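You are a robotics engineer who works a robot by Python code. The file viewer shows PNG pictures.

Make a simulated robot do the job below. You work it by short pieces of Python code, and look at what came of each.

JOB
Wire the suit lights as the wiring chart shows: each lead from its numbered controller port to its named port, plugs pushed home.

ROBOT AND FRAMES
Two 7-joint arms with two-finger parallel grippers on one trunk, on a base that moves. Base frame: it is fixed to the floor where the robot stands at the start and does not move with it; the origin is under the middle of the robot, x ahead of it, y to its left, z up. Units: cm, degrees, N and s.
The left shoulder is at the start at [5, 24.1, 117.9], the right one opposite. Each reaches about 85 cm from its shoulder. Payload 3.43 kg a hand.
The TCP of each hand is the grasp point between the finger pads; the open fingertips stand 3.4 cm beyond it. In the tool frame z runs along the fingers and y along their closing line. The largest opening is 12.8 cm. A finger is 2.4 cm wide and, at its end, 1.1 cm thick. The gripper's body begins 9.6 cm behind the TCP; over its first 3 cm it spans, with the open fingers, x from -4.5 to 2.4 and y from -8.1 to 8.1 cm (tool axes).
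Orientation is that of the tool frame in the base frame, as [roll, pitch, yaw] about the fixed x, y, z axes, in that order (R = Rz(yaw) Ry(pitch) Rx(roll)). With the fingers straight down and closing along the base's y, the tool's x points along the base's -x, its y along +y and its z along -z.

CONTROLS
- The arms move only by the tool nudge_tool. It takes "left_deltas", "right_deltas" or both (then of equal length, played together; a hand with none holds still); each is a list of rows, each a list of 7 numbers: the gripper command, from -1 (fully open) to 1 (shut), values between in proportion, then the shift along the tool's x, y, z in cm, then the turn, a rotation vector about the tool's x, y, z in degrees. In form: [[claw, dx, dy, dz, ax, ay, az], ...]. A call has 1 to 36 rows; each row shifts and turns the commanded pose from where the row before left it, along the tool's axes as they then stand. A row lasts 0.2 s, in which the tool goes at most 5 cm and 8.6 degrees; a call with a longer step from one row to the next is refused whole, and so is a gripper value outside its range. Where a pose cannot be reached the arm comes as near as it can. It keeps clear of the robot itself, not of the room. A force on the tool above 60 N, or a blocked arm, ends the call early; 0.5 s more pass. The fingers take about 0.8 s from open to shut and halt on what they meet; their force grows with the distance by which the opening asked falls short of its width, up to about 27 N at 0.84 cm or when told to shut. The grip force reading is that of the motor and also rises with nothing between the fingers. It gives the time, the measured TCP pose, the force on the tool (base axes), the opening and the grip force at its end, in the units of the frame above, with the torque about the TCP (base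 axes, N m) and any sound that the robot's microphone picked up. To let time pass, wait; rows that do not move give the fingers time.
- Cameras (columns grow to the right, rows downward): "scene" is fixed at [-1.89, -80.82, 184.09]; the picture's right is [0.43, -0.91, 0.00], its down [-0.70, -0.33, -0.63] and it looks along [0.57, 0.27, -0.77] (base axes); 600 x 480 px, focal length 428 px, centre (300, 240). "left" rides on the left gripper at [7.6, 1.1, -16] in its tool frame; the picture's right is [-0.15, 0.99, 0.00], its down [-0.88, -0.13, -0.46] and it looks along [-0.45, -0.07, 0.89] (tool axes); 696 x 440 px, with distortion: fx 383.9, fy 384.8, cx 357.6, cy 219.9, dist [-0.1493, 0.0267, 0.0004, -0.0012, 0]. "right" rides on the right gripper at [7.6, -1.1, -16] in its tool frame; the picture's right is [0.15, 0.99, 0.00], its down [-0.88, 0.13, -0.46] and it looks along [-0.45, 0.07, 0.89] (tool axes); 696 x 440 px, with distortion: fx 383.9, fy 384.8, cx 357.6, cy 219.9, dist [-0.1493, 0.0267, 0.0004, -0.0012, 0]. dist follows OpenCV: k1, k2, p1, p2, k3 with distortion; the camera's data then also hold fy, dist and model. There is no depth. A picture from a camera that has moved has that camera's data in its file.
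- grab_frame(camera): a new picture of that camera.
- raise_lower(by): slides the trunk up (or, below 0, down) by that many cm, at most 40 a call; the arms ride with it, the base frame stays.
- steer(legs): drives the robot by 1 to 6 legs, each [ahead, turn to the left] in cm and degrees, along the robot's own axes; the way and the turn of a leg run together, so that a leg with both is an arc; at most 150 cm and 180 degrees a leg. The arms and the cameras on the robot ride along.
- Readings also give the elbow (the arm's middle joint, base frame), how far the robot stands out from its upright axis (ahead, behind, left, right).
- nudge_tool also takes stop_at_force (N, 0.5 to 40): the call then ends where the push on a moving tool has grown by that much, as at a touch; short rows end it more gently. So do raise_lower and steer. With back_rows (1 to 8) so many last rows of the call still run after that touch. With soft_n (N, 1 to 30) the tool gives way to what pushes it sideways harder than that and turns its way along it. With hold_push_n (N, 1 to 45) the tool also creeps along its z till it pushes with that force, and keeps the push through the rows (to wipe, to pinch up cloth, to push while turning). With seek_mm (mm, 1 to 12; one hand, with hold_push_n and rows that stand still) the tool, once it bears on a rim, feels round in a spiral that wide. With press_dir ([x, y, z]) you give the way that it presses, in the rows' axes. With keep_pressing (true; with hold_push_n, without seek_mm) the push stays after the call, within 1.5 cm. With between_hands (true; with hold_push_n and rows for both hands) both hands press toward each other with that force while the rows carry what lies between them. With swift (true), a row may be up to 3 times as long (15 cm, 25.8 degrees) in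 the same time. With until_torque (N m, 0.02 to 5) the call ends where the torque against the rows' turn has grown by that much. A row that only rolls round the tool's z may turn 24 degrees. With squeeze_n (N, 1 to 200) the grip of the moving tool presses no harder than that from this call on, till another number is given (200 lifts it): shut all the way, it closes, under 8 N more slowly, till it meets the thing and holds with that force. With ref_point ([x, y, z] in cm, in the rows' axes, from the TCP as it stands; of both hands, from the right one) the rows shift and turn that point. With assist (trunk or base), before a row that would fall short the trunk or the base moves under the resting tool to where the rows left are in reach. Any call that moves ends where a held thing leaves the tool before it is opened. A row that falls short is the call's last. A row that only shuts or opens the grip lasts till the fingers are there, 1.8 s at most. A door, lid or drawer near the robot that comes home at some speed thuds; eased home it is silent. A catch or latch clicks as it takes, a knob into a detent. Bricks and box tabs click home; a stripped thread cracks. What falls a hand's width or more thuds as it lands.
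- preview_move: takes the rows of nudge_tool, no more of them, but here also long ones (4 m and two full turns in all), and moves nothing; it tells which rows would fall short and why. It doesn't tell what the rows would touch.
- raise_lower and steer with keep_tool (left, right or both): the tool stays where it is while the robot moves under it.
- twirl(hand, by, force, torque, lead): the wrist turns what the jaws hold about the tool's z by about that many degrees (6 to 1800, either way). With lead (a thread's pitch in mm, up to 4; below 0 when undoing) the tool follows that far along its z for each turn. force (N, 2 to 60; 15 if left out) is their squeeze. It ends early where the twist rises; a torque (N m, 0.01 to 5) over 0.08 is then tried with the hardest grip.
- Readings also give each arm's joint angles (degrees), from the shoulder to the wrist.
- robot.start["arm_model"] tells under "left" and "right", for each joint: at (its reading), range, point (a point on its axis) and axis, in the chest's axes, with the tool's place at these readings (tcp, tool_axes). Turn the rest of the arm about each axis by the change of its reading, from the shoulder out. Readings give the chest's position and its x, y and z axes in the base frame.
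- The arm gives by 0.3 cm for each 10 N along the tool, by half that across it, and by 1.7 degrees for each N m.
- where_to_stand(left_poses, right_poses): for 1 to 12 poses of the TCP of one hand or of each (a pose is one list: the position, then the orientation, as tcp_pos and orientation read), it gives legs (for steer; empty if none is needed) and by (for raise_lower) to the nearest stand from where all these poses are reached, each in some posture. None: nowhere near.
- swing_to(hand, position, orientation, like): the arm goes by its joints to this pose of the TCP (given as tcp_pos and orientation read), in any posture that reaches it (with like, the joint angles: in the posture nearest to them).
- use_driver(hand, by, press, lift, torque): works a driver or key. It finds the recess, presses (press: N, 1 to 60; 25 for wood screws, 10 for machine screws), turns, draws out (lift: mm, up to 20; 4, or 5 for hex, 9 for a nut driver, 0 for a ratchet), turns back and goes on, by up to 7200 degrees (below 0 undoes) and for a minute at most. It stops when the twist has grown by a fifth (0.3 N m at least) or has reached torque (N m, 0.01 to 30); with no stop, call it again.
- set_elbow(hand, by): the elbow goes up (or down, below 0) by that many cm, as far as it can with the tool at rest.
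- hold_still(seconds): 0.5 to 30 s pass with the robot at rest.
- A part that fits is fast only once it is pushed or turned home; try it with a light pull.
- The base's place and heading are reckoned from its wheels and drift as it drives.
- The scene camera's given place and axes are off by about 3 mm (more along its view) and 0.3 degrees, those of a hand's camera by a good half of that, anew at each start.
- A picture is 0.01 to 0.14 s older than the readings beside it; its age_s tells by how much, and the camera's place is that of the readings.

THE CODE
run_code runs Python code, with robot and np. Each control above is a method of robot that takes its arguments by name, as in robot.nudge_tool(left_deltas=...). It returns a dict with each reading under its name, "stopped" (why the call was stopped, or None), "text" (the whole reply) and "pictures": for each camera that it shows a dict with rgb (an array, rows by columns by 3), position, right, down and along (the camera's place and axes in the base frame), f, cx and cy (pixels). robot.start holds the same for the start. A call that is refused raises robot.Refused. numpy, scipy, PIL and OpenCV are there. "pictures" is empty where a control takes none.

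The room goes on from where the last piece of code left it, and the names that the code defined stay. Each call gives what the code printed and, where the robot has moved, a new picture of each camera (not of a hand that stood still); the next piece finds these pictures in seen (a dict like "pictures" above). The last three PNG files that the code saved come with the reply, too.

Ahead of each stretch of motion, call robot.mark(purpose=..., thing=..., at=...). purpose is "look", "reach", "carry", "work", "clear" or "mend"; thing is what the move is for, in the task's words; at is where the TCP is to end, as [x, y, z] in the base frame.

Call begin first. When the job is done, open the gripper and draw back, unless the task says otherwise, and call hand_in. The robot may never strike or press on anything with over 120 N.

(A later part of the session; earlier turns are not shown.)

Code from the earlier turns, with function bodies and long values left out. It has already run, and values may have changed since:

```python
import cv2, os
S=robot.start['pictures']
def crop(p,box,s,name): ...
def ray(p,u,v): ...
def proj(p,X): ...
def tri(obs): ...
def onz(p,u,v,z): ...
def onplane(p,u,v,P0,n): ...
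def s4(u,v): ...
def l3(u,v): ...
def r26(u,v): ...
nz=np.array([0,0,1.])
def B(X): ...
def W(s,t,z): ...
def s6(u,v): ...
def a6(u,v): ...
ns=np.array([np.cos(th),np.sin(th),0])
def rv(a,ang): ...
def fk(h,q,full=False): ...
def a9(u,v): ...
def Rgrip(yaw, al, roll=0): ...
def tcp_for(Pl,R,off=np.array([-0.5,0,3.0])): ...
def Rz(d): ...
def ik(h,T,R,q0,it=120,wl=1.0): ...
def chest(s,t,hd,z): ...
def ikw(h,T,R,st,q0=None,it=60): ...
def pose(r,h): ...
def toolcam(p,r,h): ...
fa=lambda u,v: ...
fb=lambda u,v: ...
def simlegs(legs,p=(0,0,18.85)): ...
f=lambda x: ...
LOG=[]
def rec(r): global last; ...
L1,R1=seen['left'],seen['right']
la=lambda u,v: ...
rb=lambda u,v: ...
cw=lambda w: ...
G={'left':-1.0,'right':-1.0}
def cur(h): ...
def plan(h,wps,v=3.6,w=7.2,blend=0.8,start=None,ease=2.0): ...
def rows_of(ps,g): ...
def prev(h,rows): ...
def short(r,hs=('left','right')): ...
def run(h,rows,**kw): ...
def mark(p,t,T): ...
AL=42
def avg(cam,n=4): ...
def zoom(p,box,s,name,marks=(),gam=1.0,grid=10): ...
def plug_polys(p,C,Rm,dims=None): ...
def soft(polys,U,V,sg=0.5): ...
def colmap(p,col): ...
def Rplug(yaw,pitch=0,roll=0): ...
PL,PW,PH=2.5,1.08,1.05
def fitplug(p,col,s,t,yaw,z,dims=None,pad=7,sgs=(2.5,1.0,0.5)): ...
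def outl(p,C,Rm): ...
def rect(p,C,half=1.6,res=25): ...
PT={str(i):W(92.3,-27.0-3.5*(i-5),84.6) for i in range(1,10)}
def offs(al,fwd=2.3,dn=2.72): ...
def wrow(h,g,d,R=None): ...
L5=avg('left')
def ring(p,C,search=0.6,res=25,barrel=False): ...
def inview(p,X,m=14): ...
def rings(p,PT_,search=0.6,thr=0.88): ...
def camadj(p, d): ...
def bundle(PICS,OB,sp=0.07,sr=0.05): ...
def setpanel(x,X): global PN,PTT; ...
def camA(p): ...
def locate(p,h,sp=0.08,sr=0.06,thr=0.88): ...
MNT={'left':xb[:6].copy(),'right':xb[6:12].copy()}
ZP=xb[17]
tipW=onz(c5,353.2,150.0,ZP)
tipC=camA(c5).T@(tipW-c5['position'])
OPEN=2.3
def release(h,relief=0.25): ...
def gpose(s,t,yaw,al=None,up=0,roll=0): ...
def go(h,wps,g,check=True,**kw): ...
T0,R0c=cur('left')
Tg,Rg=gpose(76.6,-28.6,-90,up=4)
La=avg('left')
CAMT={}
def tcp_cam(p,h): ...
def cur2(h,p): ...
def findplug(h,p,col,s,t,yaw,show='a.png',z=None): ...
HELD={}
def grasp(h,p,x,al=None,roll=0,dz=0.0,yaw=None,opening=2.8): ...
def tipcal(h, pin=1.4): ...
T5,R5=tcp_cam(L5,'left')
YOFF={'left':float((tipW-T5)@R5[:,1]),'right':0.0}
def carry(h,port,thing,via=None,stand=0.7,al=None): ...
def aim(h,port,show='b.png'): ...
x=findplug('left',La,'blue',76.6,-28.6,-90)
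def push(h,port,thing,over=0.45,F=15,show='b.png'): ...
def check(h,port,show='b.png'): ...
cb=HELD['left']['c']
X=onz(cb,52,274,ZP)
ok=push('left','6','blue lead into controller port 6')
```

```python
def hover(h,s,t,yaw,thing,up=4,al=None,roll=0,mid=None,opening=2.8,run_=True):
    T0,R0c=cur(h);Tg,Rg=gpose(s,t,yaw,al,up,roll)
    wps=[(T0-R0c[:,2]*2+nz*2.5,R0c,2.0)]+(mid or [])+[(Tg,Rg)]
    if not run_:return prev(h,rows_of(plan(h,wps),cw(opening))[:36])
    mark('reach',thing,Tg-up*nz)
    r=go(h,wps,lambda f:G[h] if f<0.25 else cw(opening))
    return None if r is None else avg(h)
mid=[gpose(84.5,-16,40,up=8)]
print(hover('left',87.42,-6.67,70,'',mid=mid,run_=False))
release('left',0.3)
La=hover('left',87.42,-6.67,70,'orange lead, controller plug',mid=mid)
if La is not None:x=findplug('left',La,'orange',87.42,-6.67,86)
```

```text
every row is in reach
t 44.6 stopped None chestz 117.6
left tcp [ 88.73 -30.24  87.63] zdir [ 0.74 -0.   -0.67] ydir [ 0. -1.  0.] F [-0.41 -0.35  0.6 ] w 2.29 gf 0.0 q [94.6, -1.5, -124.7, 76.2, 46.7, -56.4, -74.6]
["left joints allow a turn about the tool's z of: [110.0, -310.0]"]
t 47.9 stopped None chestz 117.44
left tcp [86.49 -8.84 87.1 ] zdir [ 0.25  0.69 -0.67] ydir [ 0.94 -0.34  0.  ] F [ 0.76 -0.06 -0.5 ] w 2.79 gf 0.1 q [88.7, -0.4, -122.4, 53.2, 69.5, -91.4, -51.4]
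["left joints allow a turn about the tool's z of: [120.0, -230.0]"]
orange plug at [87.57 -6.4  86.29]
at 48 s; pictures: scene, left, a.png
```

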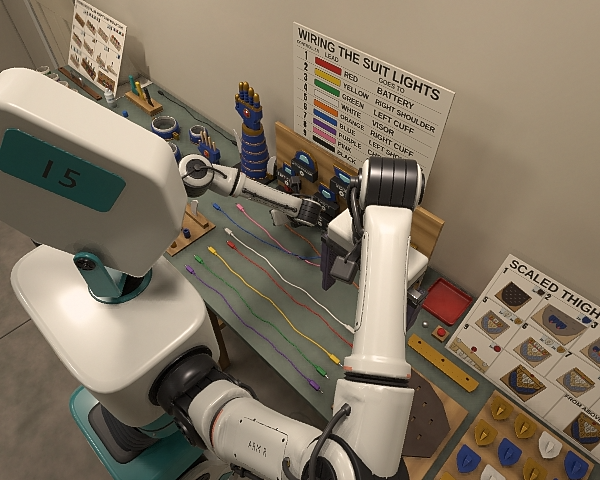

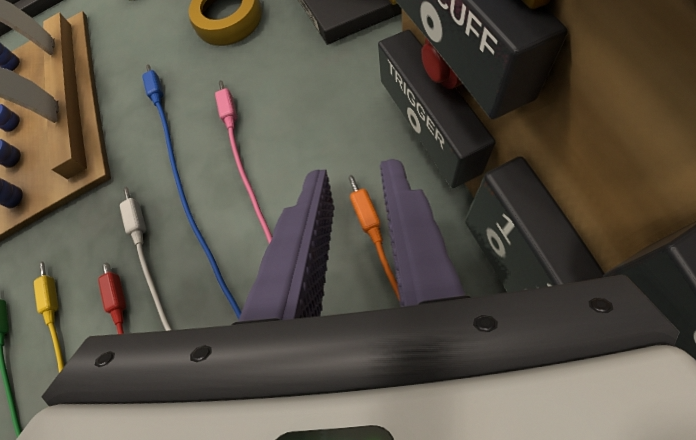

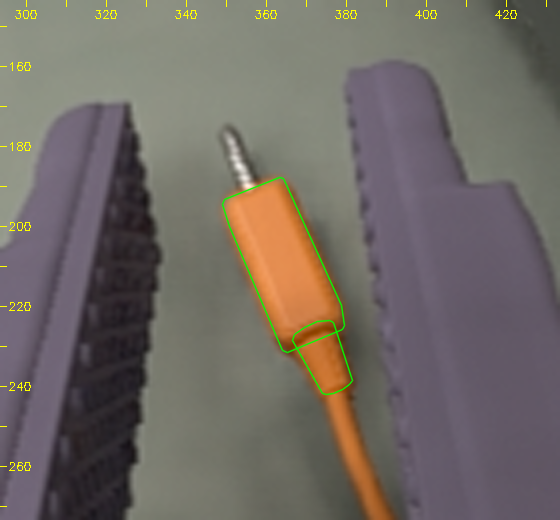

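```python
x2=x.copy();x2[0]+=0.1
ok=grasp('left',La,x2,yaw=71);print(ok)
c,tip=tipcal('left')
zoom(c,(290,120,430,250),6,'a.png',[proj(c,tip)],gam=.8)
```

```text
t 50.0 stopped None chestz 117.44
left tcp [86.94 -8.56 83.16] zdir [ 0.24  0.71 -0.66] ydir [ 0.95 -0.32 -0.  ] F [-0.28 -0.1  -0.3 ] w 1.11 gf 27.2 q [82.4, -4.0, -123.3, 43.4, 67.4, -88.7, -53.0]
["left joints allow a turn about the tool's z of: [120.0, -230.0]"]
True
tip cam [-0.27 -4.16 22.06] tool [1.41 0.04 5.47]
at 50 s; pictures: scene, left, a.png
```

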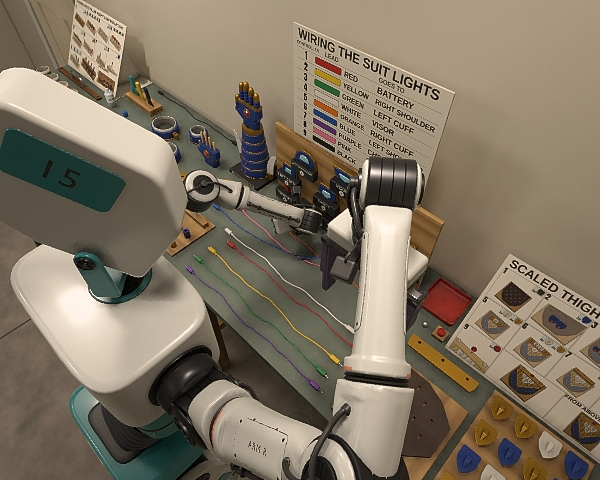

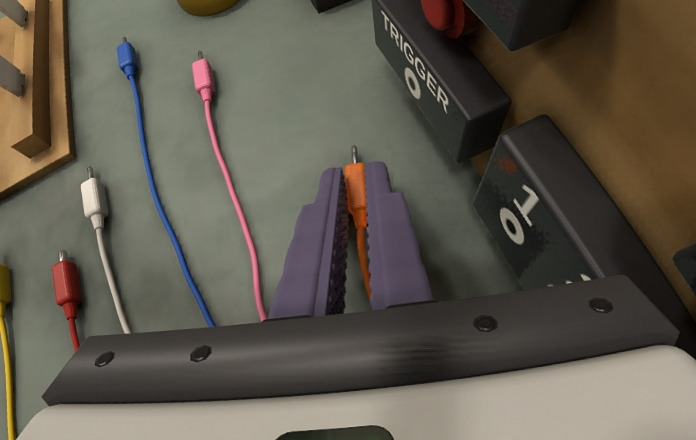

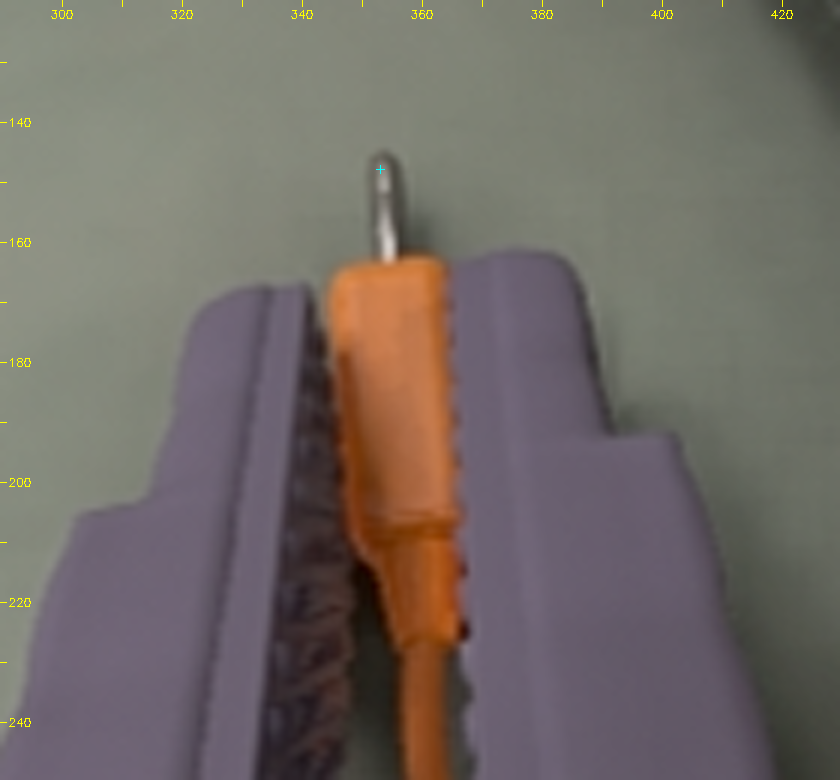

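```python
def tipcal(h,pin=1.4,col=None):
    H=HELD[h];c=camadj(H['pic'],MNT[h]);T,R=tcp_cam(H['pic'],h);a=np.cross(nz,R[:,1]);a/=np.linalg.norm(a)
    C=W(H['x'][0],H['x'][1],ZP);C=C-R[:,1]*((C-T)@R[:,1]-YOFF[h]);sh=0
    if col:
        cm=colmap(c,col).astype(np.float32);d=np.arange(-0.8,0.8,0.02)
        uv=proj(c,(C+nz*0.47+a*(PL/2-0.03))+d[:,None,None]*a+np.array([-.25,-.12,0,.12,.25])[None,:,None]*R[:,1]).astype(np.float32)
        v=cv2.remap(cm,uv[...,0],uv[...,1],cv2.INTER_LINEAR).mean(1);hi,lo=np.median(v[:10]),np.median(v[-10:])
        sh=d[np.argmax(v<(hi+lo)/2)];print('front shift %.2f'%sh,'contrast',round(float(hi-lo),2))
        if hi-lo<0.25:sh=0
    tip=C+a*(PL/2+pin+sh)
    H['tipC']=camA(c).T@(tip-c['position']);H['tipT']=R.T@(tip-T);H['pin']=pin;print('tip cam',H['tipC'],'tool',H['tipT'],'px',proj(c,tip));return c,tip
c,tip=tipcal('left',1.35,'orange')
via=lambda T0,R0c,Th,Ri:[(T0+nz*4.5-ns*1.5,R0c,2.5),(Th-PN*4+nz*2,Ri)]
carry('left','5','orange lead to controller port 5',via)
def good(h): e=HELD[h]['e'];return np.linalg.norm(e-(e@PN)*PN)<0.35 and 0.3<e@PN<1.2
if good('left'):ok=push('left','5','orange lead into controller port 5',show='c.png');print(ok)
```

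```text
front shift 0.20 contrast 0.89
tip cam [-0.29 -4.3  22.11] tool [1.51 0.04 5.58] px [352.64 145.57]
t 53.8 stopped None chestz 117.71
left tcp [ 86.15 -26.71  87.63] zdir [ 0.74  0.   -0.67] ydir [ 0. -1.  0.] F [-0.07  0.82 -0.1 ] w 1.1 gf 26.8 q [96.1, 5.6, -124.8, 87.9, 41.6, -59.6, -70.1]
["left joints allow a turn about the tool's z of: [120.0, -320.0]"]
locate ['1', '2', '3', '4', '5', '7', '9', 'TRIG', 'CHEST'] [ 0.    0.17 -0.02 -0.04 -0.06 -0.01] rms px 0.07
port-tip [ 0.8  -0.04 -0.04]
t 57.4 stopped None chestz 117.58
left tcp [ 88.12 -26.75  87.58] zdir [ 0.74  0.01 -0.67] ydir [ 0. -1. -0.] F [-8.78  3.45  1.6 ] w 1.1 gf 26.8 q [95.3, 4.6, -124.5, 82.4, 43.8, -56.7, -74.2]
["left joints allow a turn about the tool's z of: [110.0, -320.0]"]
locate ['1', '2', '3', '4', '7', '9', 'TRIG', 'CHEST', 'BELT'] [-0.03 -0.03 -0.03  0.03  0.05  0.  ] rms px 0.08
port-tip [-1.15  0.03 -0.03]
depth 1.15 of 1.35 snap False
False
at 57 s; pictures: scene, left, b.png, c.png
```

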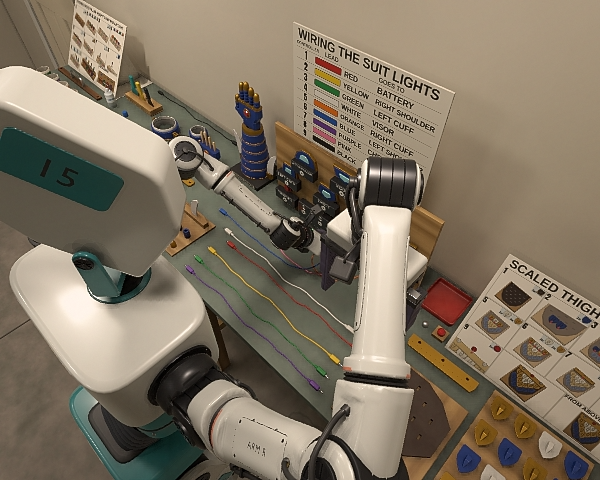

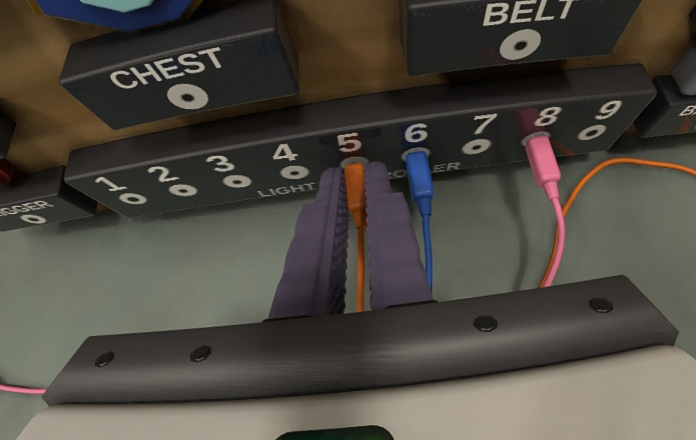

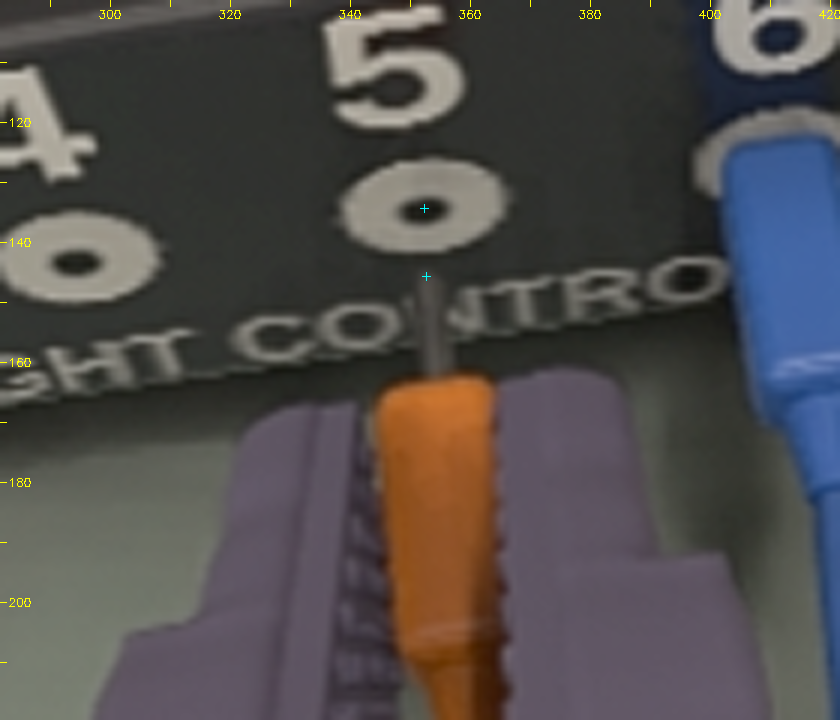

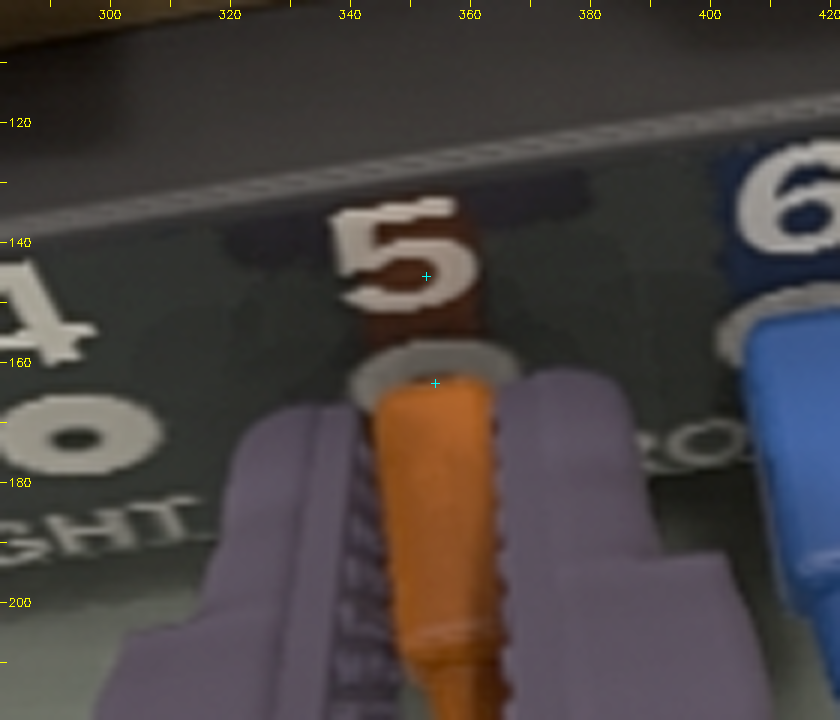

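```python
def pushmore(h,port,d=0.45,F=12):
    r=run(h,[wrow(h,1,d/4*PN)]*4,stop_at_force=F);HELD[h]['snap']|='snap' in r['text'];return check(h,port)
ok=pushmore('left','5');print(ok)
crop(seen['scene'],(170,170,430,410),4,'c.png')
```

```text
t 58.4 stopped None chestz 117.62
left tcp [ 88.33 -26.81  87.66] zdir [ 0.74  0.   -0.68] ydir [ 0. -1. -0.] F [-13.47   3.86   3.8 ] w 1.1 gf 26.3 q [95.2, 4.4, -124.4, 81.6, 44.3, -56.4, -74.8]
["left joints allow a turn about the tool's z of: [110.0, -320.0]", 'heard: snap']
locate ['1', '2', '3', '4', '7', '9', 'TRIG', 'CHEST', 'BELT'] [ 0.07  0.1  -0.04 -0.05  0.03 -0.03] rms px 0.08
port-tip [-1.35  0.03 -0.04]
depth 1.35 of 1.35 snap True
True
at 58 s; pictures: scene, b.png, c.png
```

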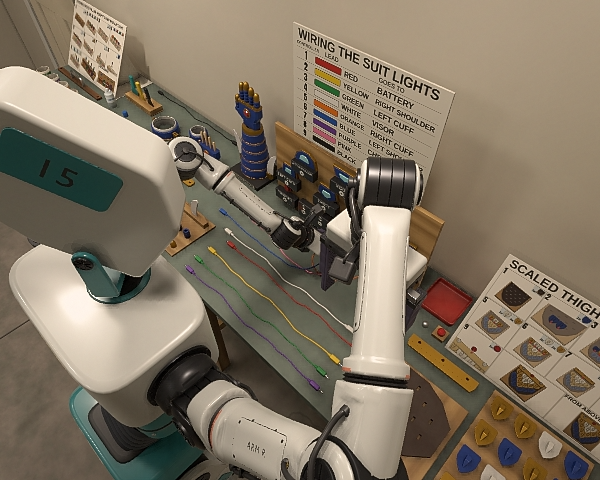

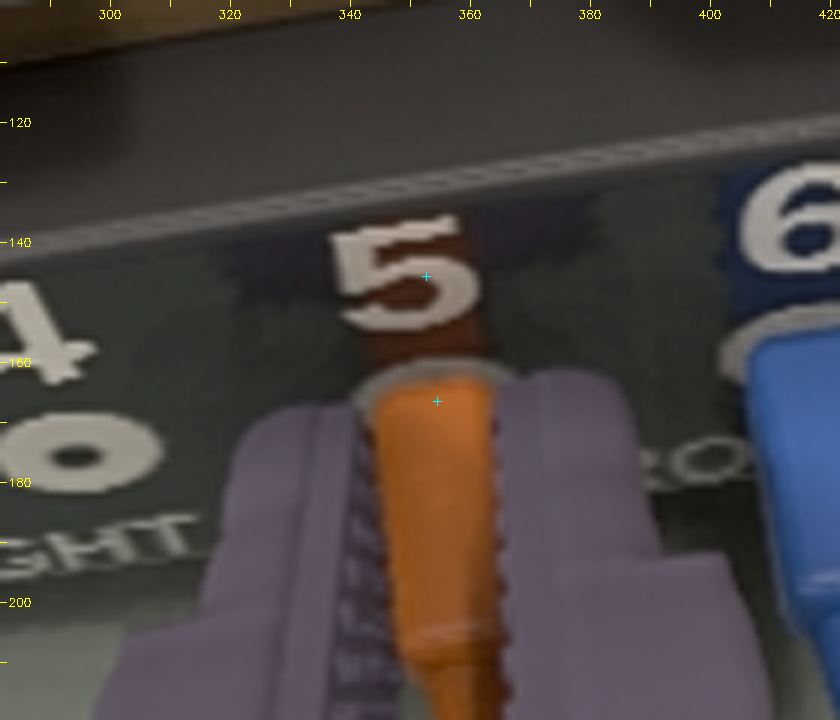

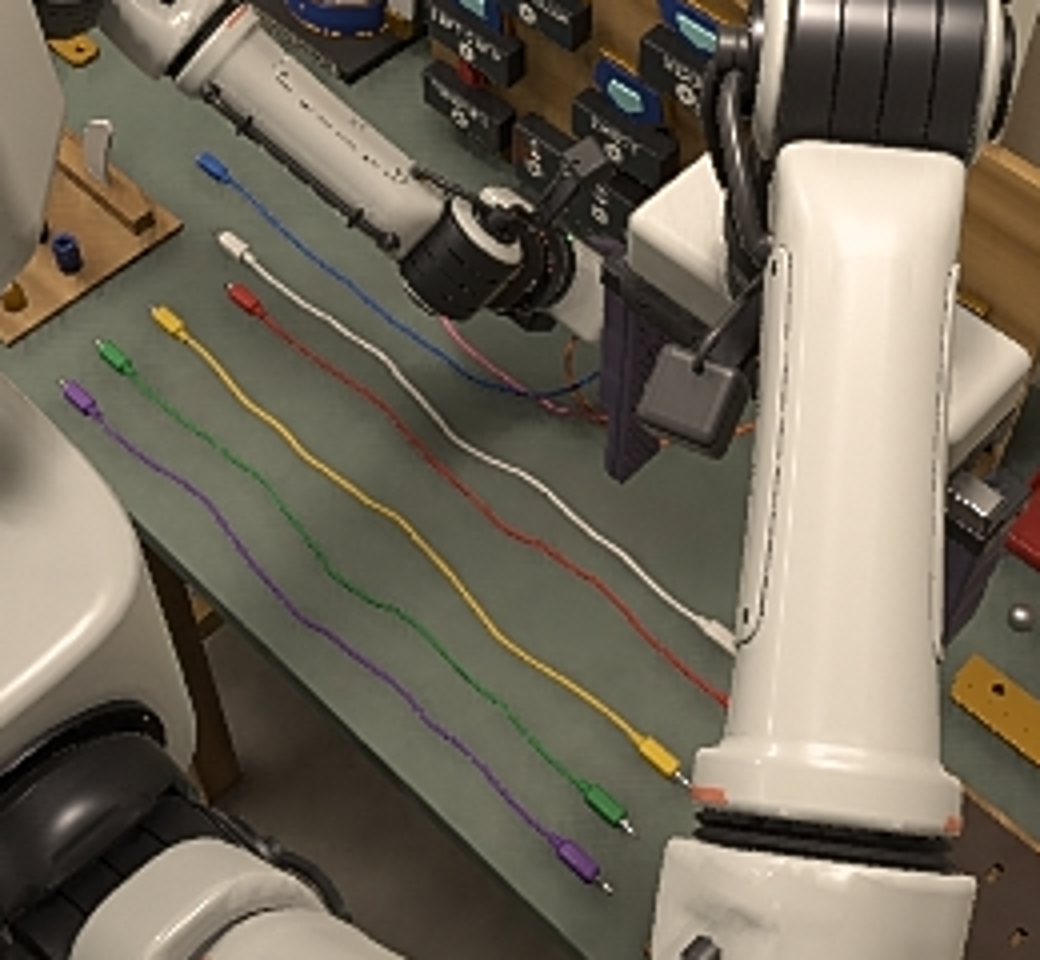

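```python
import functools
push=functools.partial(push,over=0.7,F=17)
xw=fitplug(camadj(L1,MNT['left']),'white',72.3,1.0,90,ZP);print(xw)
print(hover('left',xw[0],xw[1],85,'',run_=False))
release('left',0.35)
La=hover('left',xw[0],xw[1],85,'white lead, controller plug')
if La is not None:x=findplug('left',La,'white',*xw)
```

```text
[72.29  1.18 89.08]
every row is in reach
t 59.5 stopped None chestz 117.62
left tcp [ 88.8  -26.85  87.64] zdir [ 0.74 -0.   -0.67] ydir [ 0. -1.  0.] F [0.34 0.86 0.7 ] w 2.28 gf 0.1 q [95.0, 4.5, -124.3, 81.2, 43.7, -56.0, -74.5]
["left joints allow a turn about the tool's z of: [110.0, -320.0]"]
t 63.1 stopped None chestz 117.12
left tcp [71.95 -0.99 87.19] zdir [ 0.07  0.74 -0.67] ydir [ 1.   -0.09  0.  ] F [-0.69 -0.45 -1.  ] w 2.77 gf 0.1 q [93.3, 20.8, -120.8, 93.1, 73.1, -104.7, -21.9]
["left joints allow a turn about the tool's z of: [150.0, -190.0]"]
white plug at [72.33  1.19 91.51]
at 63 s; pictures: scene, left, a.png
```

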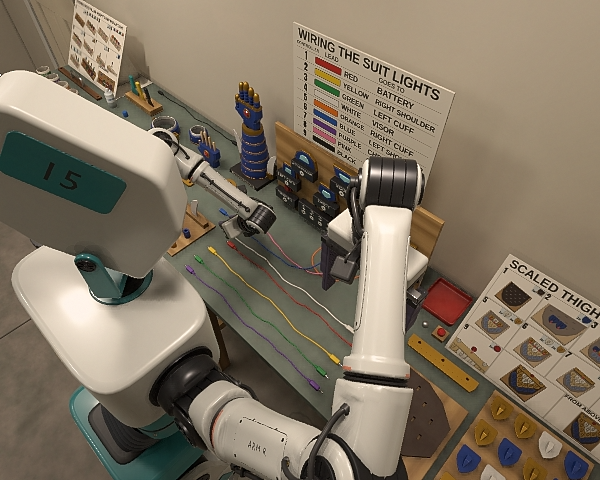

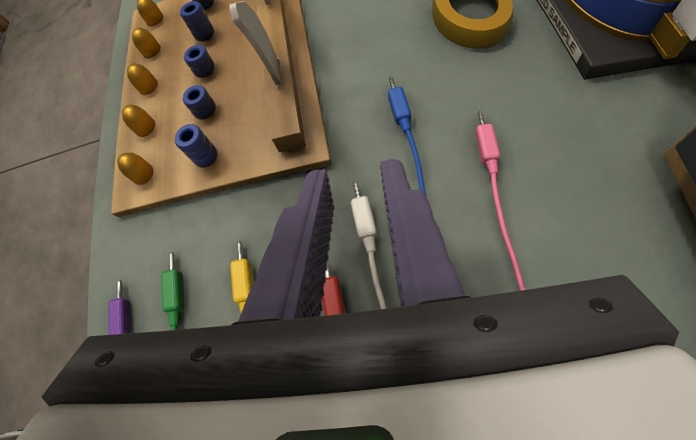

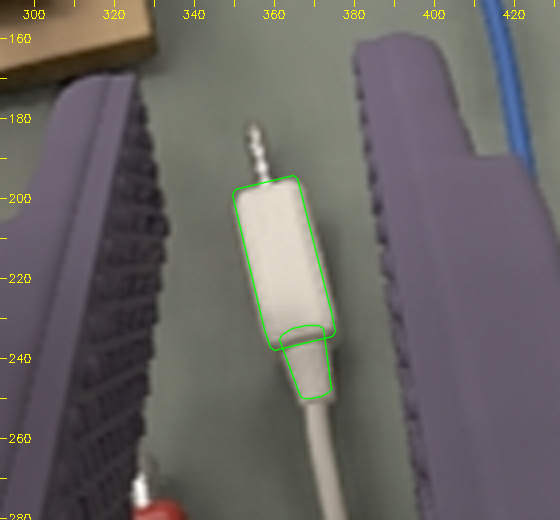

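```python
def do(h,p,x,col,port,name,yaw=None,pin=1.35,via=None,al=None,dz=0.0,opening=2.8,pushit=True):
    if not grasp(h,p,x,al=al,yaw=yaw,dz=dz,opening=opening):print('GRASP?');return False
    c,tip=tipcal(h,pin,col);zoom(c,(290,120,430,250),4,'a.png',[proj(c,tip)],gam=.8)
    if not carry(h,port,'%s lead to %s'%(col,name),via):return False
    if not good(h) or not pushit:print('NOT PUSHED');return False
    return push(h,port,'%s lead into %s'%(col,name),show='c.png')
ok=do('left',La,x,'white','4','controller port 4',yaw=87);print(ok)
```

```text
t 65.1 stopped None chestz 117.12
left tcp [72.17 -0.99 83.12] zdir [ 0.04  0.74 -0.67] ydir [ 1.   -0.05  0.  ] F [0.44 0.57 0.5 ] w 1.08 gf 26.8 q [88.0, 18.5, -121.8, 86.6, 71.3, -102.3, -21.0]
["left joints allow a turn about the tool's z of: [150.0, -200.0]"]
front shift -0.10 contrast 0.86
tip cam [-0.25 -3.98 21.97] tool [1.29 0.04 5.31] px [353.19 150.61]
t 69.4 stopped None chestz 118.14
left tcp [ 86.63 -23.36  87.5 ] zdir [ 0.74  0.   -0.67] ydir [ 0.01 -1.    0.  ] F [-0.44 -0.26 -0.5 ] w 1.08 gf 27.2 q [95.3, 11.0, -125.1, 90.5, 37.9, -58.3, -70.6]
["left joints allow a turn about the tool's z of: [120.0, -330.0]"]
locate ['1', '2', '3', '4', '7', '9', 'TRIG', 'CHEST', 'BELT'] [ 0.11  0.15  0.   -0.01  0.01  0.07] rms px 0.14
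port-tip [ 0.62  0.1  -0.01]
t 72.9 stopped None chestz 118.14
left tcp [ 88.55 -23.29  87.56] zdir [ 0.74  0.   -0.67] ydir [ 0.01 -1.   -0.  ] F [-13.2    2.47   5.8 ] w 1.08 gf 26.7 q [94.7, 10.0, -124.8, 85.0, 40.6, -55.2, -74.4]
["left joints allow a turn about the tool's z of: [110.0, -330.0]", 'heard: snap']
locate ['1', '2', '3', '7', '9', 'TRIG', 'CHEST', 'BELT'] [ 0.06  0.06 -0.05 -0.04 -0.01  0.01] rms px 0.1
port-tip [-1.3   0.03 -0.04]
depth 1.30 of 1.35 snap True
True
at 73 s; pictures: scene, left, a.png, b.png, c.png
```

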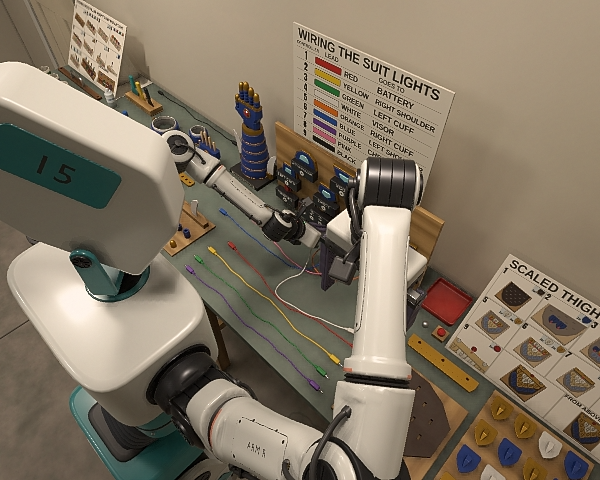

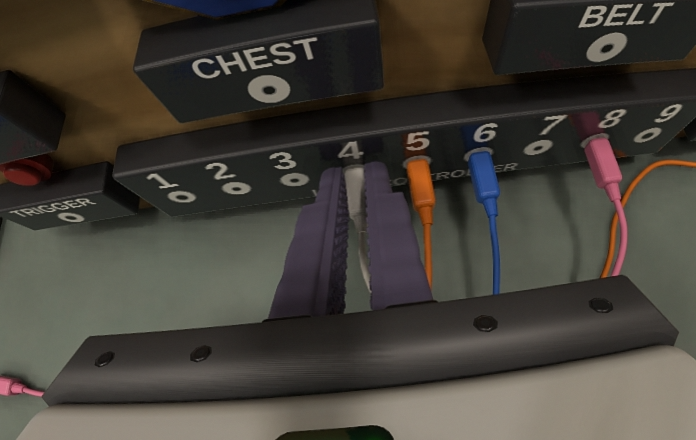

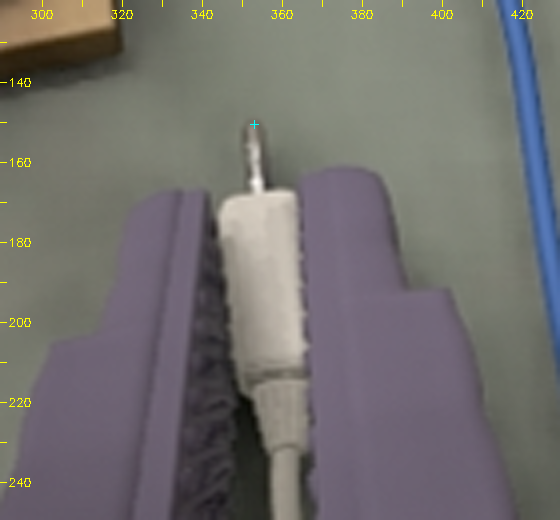

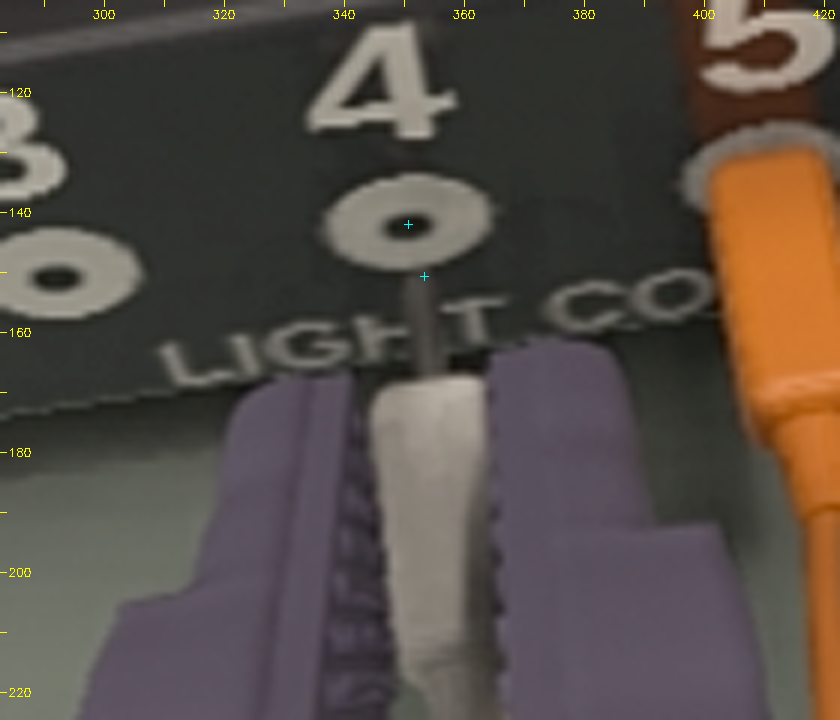

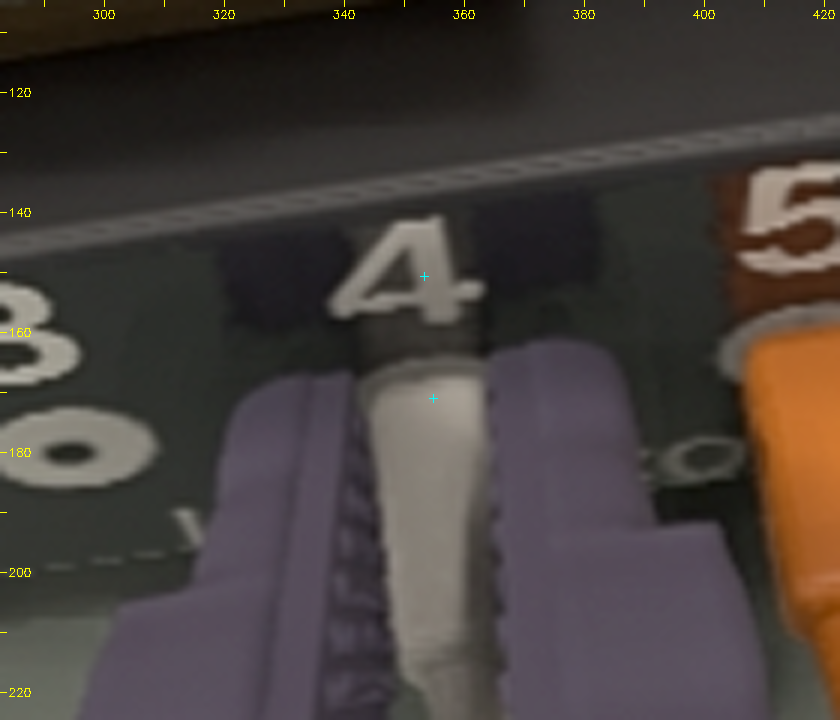

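```python
xw=fitplug(camadj(L1,MNT['left']),'red',69.3,-3.7,90,ZP);print(xw)
print(hover('left',xw[0],xw[1],83,'',run_=False))
release('left',0.35)
La=hover('left',xw[0],xw[1],83,'red lead, controller plug')
if La is not None:x=findplug('left',La,'red',*xw)
```

```text
[69.36 -3.78 90.65]
every row is in reach
t 73.7 stopped None chestz 118.09
left tcp [ 88.83 -23.39  87.54] zdir [ 0.74  0.   -0.67] ydir [ 0. -1. -0.] F [-2.37 -0.49  2.5 ] w 2.31 gf 0.4 q [94.6, 9.9, -124.7, 84.8, 40.3, -55.1, -74.4]
["left joints allow a turn about the tool's z of: [110.0, -330.0]"]
t 77.4 stopped None chestz 117.89
left tcp [69.29 -5.98 86.99] zdir [ 0.09  0.74 -0.67] ydir [ 0.99 -0.12  0.  ] F [ 0.45 -0.38 -0.3 ] w 2.76 gf 0.0 q [92.6, 13.3, -121.9, 94.9, 77.2, -105.2, -14.4]
["left joints allow a turn about the tool's z of: [150.0, -190.0]"]
red plug at [69.28 -4.04 84.98]
at 77 s; pictures: scene, left, a.png
```

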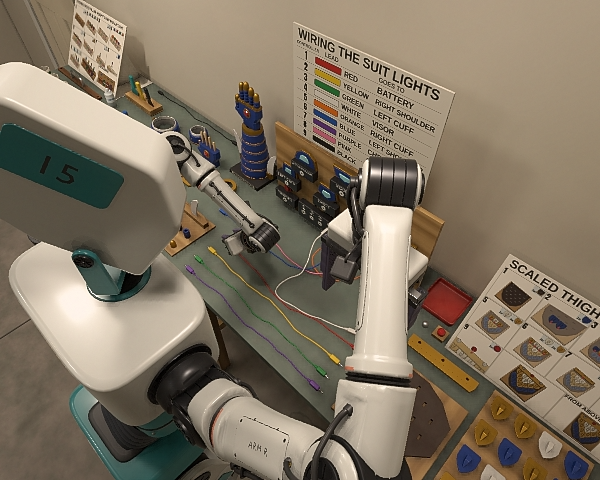

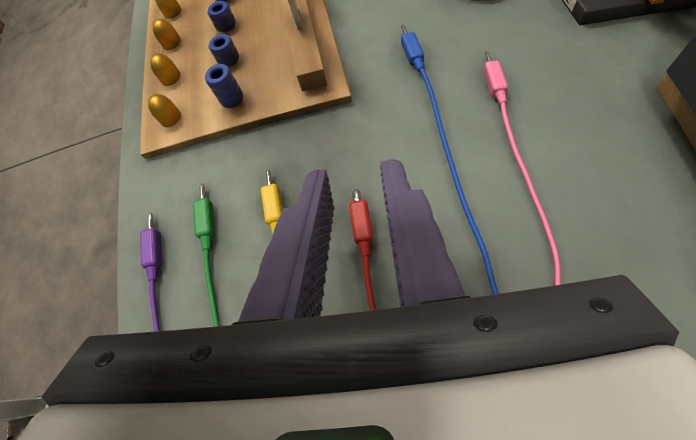

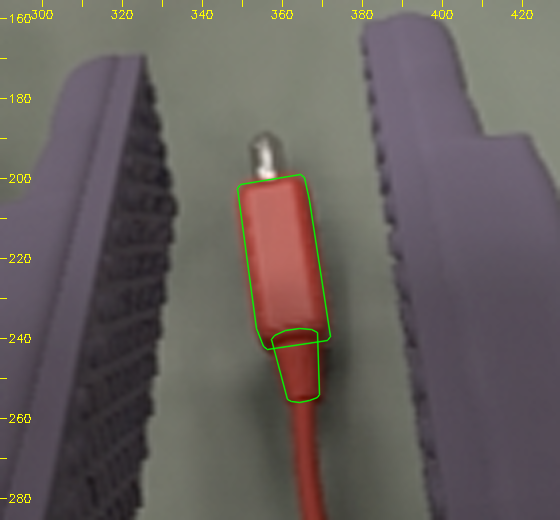

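```python
def gpose(s,t,yaw,al=None,up=0,roll=0):
    al=AL if al is None else al;R=Rgrip(yaw,al,roll);s_,c_=np.sin(np.radians(al)),np.cos(np.radians(al))
    dn=3.4*s_+1.2*c_-0.52; fwd=3.4*c_+1.2*s_-0.9
    return W(s,t,80.52+up)-R@offs(al,fwd,dn),R
c=camadj(La,MNT['left']);print(np.linalg.norm(onz(c,355.5,188.3,ZP)-W(x[0],x[1],ZP))-PL/2)
ok=do('left',La,x,'red','1','controller port 1',pin=0.95);print(ok)
```

```text
1.0928527558304135
t 79.4 stopped None chestz 117.89
left tcp [69.05 -6.54 83.15] zdir [ 0.06  0.74 -0.67] ydir [ 1.   -0.09 -0.  ] F [-0.22 -0.29 -0.6 ] w 1.1 gf 27.2 q [87.5, 11.1, -122.9, 89.4, 75.7, -103.3, -13.3]
["left joints allow a turn about the tool's z of: [160.0, -190.0]"]
front shift 0.20 contrast 0.63
tip cam [-0.24 -3.88 22.01] tool [1.19 0.04 5.31] px [353.47 152.38]
t 83.5 stopped None chestz 117.8
left tcp [ 86.63 -12.91  87.57] zdir [ 0.75  0.   -0.67] ydir [ 0. -1.  0.] F [-0.25 -0.19  0.5 ] w 1.09 gf 27.2 q [95.5, 29.7, -124.7, 100.1, 30.6, -54.4, -76.0]
["left joints allow a turn about the tool's z of: [110.0, -340.0]"]
locate ['1', '2', '3', 'TRIG', 'LCUFF', 'CHEST'] [ 0.06  0.05 -0.06 -0.02  0.05 -0.01] rms px 0.11
port-tip [ 0.77  0.14 -0.02]
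t 86.7 stopped None chestz 117.93
left tcp [ 88.22 -12.8   87.6 ] zdir [ 0.74  0.   -0.67] ydir [ 0.01 -1.    0.  ] F [-12.75   0.82   2.7 ] w 1.09 gf 27.5 q [95.4, 28.3, -124.4, 95.2, 33.6, -51.2, -79.0]
["left joints allow a turn about the tool's z of: [110.0, -350.0]", 'heard: snap']
locate ['2', '3', 'TRIG', 'LCUFF', 'CHEST'] [ 0.    0.08  0.03 -0.02  0.    0.05] rms px 0.08
port-tip [-0.99  0.02  0.01]
depth 0.99 of 0.95 snap True
True
at 87 s; pictures: scene, left, a.png, b.png, c.png
```

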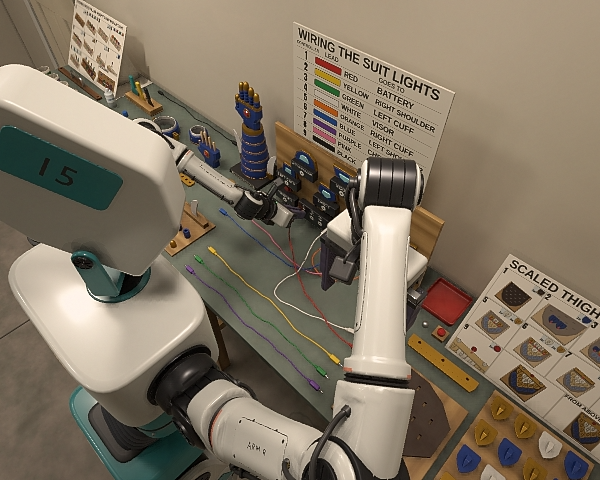

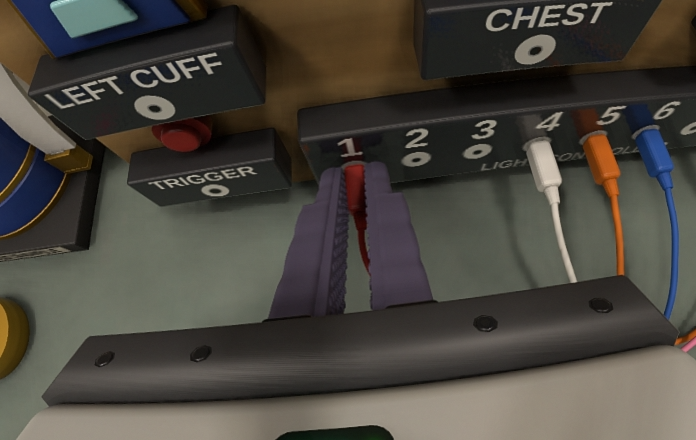

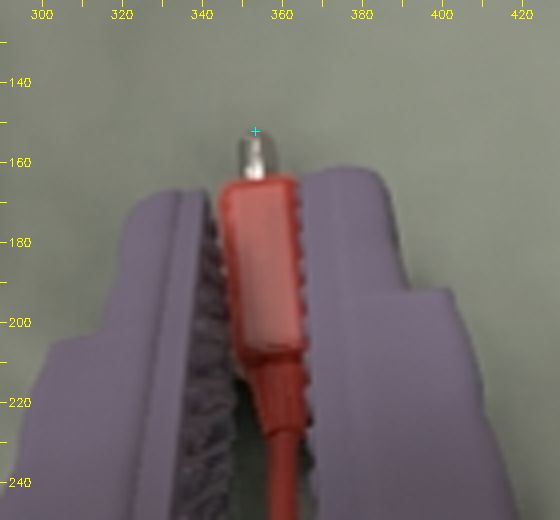

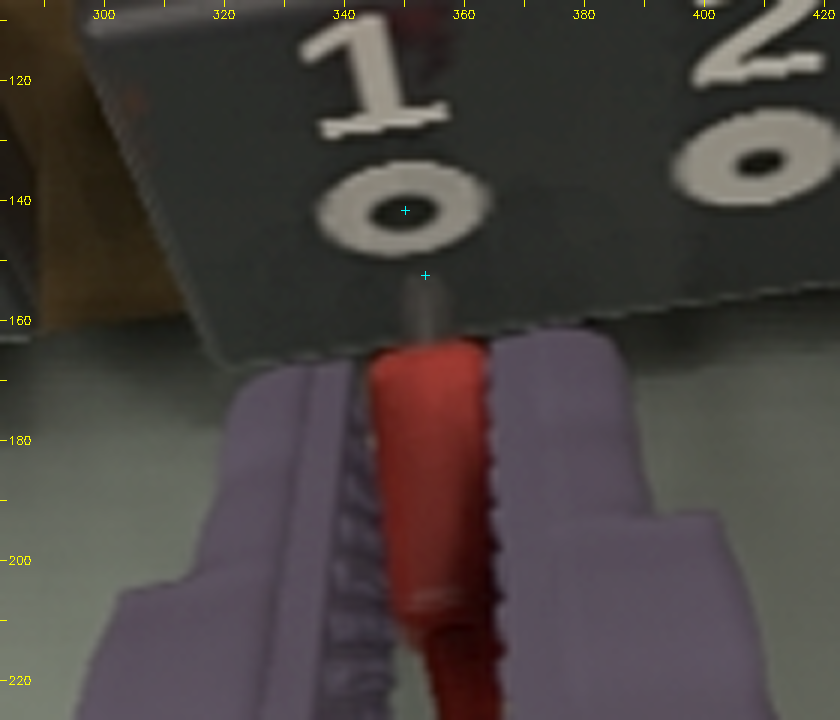

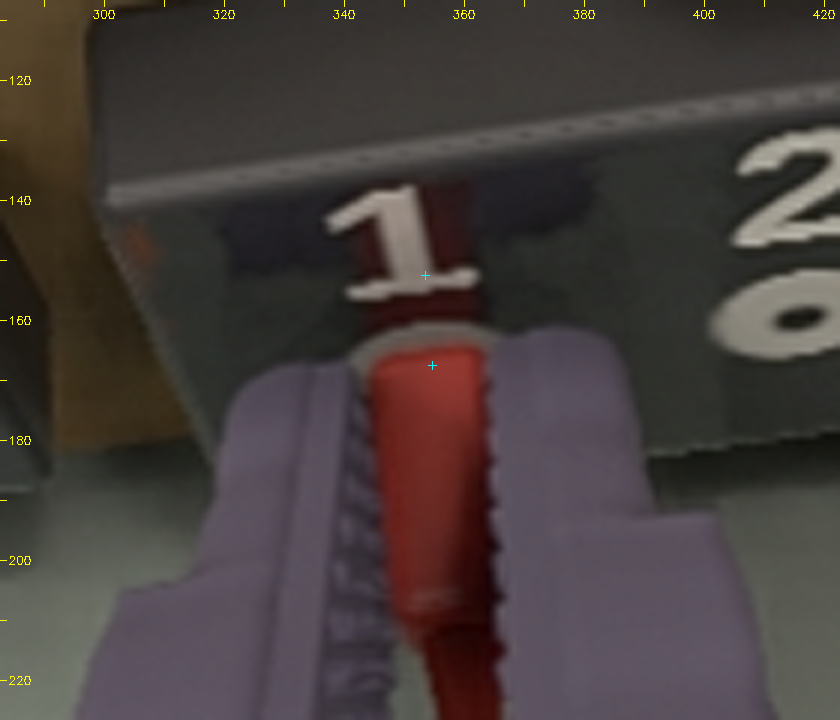

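```python
xw=findplug('left',La,'yellow',63.8,-1.4,90,show=None)
t=hover('left',xw[0],xw[1],80,'',run_=False);print(t)
if t=='every row is in reach':
    release('left',0.35)
    La=hover('left',xw[0],xw[1],80,'yellow lead, controller plug')
    if La is not None:x=findplug('left',La,'yellow',*xw)
```

```text
yellow plug at [63.73 -1.23 86.5 ]
every row is in reach
t 87.8 stopped None chestz 117.87
left tcp [ 88.57 -12.71  87.51] zdir [ 0.75  0.   -0.67] ydir [ 0. -1.  0.] F [0.63 0.   0.4 ] w 2.28 gf 0.1 q [95.1, 28.5, -124.3, 95.3, 32.2, -51.5, -78.3]
["left joints allow a turn about the tool's z of: [110.0, -350.0]"]
t 91.5 stopped None chestz 117.87
left tcp [63.37 -3.56 87.32] zdir [ 0.13  0.73 -0.67] ydir [ 0.98 -0.17 -0.  ] F [ 0.45 -0.38  1.  ] w 2.79 gf 0.1 q [94.6, 18.9, -124.0, 112.0, 76.7, -106.3, -5.5]
["left joints allow a turn about the tool's z of: [160.0, -180.0]"]
yellow plug at [63.83 -1.21 90.06]
at 91 s; pictures: scene, left, a.png
```

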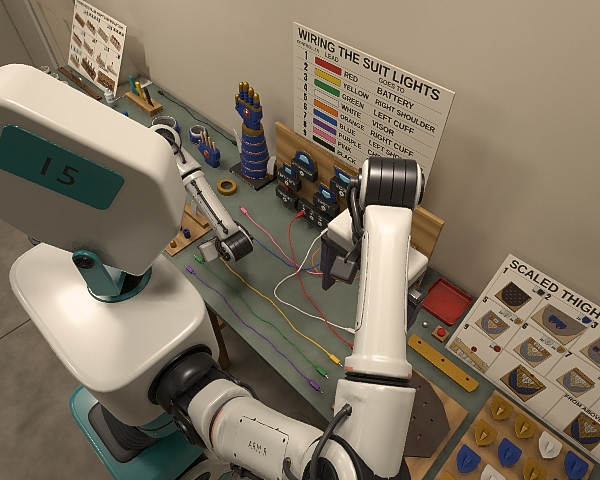

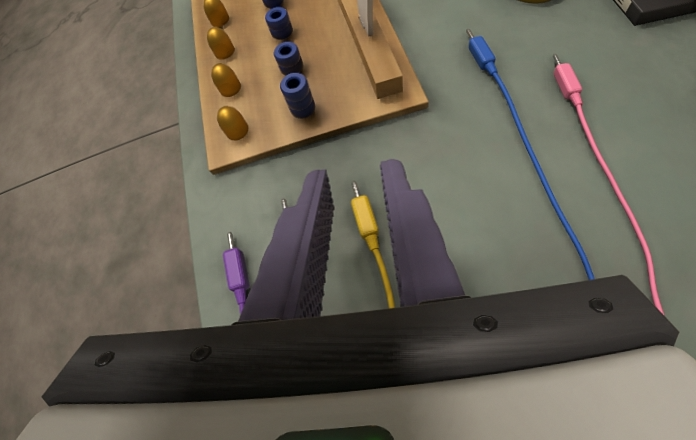

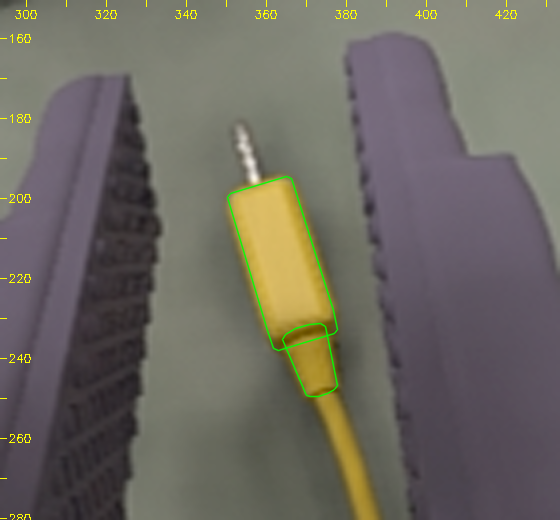

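```python
via=lambda T0,R0c,Th,Ri:[(T0+nz*5+ns*1,R0c,2.5),(Th-PN*4.5+nz*2.5,Ri)]
ok=do('left',La,x,'yellow','2','controller port 2',yaw=84,via=via);print(ok)
```

```text
t 93.4 stopped None chestz 117.87
left tcp [63.6  -3.62 83.28] zdir [ 0.08  0.73 -0.67] ydir [ 0.99 -0.11 -0.  ] F [ 0.63  0.32 -0.4 ] w 1.1 gf 27.0 q [89.1, 17.4, -125.2, 105.1, 74.8, -103.6, -4.4]
["left joints allow a turn about the tool's z of: [170.0, -180.0]"]
front shift 0.12 contrast 0.57
tip cam [-0.28 -4.26 22.09] tool [1.49 0.04 5.55] px [352.7  146.13]
t 97.8 stopped None chestz 117.87
left tcp [ 86.27 -16.39  87.6 ] zdir [ 0.74  0.01 -0.67] ydir [ 0.01 -1.   -0.01] F [ 0.35 -0.41 -0.7 ] w 1.09 gf 27.0 q [96.4, 22.9, -125.8, 98.5, 32.9, -57.0, -72.7]
["left joints allow a turn about the tool's z of: [120.0, -340.0]"]
locate ['2', '3', '7', 'TRIG', 'LCUFF', 'CHEST'] [-0.02 -0.   -0.15  0.02 -0.02  0.03] rms px 0.07
port-tip [ 0.75  0.14 -0.03]
t 101.5 stopped None chestz 117.84
left tcp [ 88.38 -16.25  87.65] zdir [ 0.74  0.01 -0.67] ydir [ 0.01 -1.   -0.  ] F [-12.97   0.85   4.8 ] w 1.09 gf 27.0 q [96.0, 21.9, -125.4, 93.0, 35.7, -53.2, -76.0]
["left joints allow a turn about the tool's z of: [110.0, -340.0]", 'heard: snap']
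locate ['3', '7', 'TRIG', 'LCUFF', 'CHEST'] [ 0.05  0.07  0.01 -0.   -0.01  0.01] rms px 0.05
port-tip [-1.35 -0.   -0.07]
depth 1.35 of 1.35 snap True
True
at 102 s; pictures: scene, left, a.png, b.png, c.png
```

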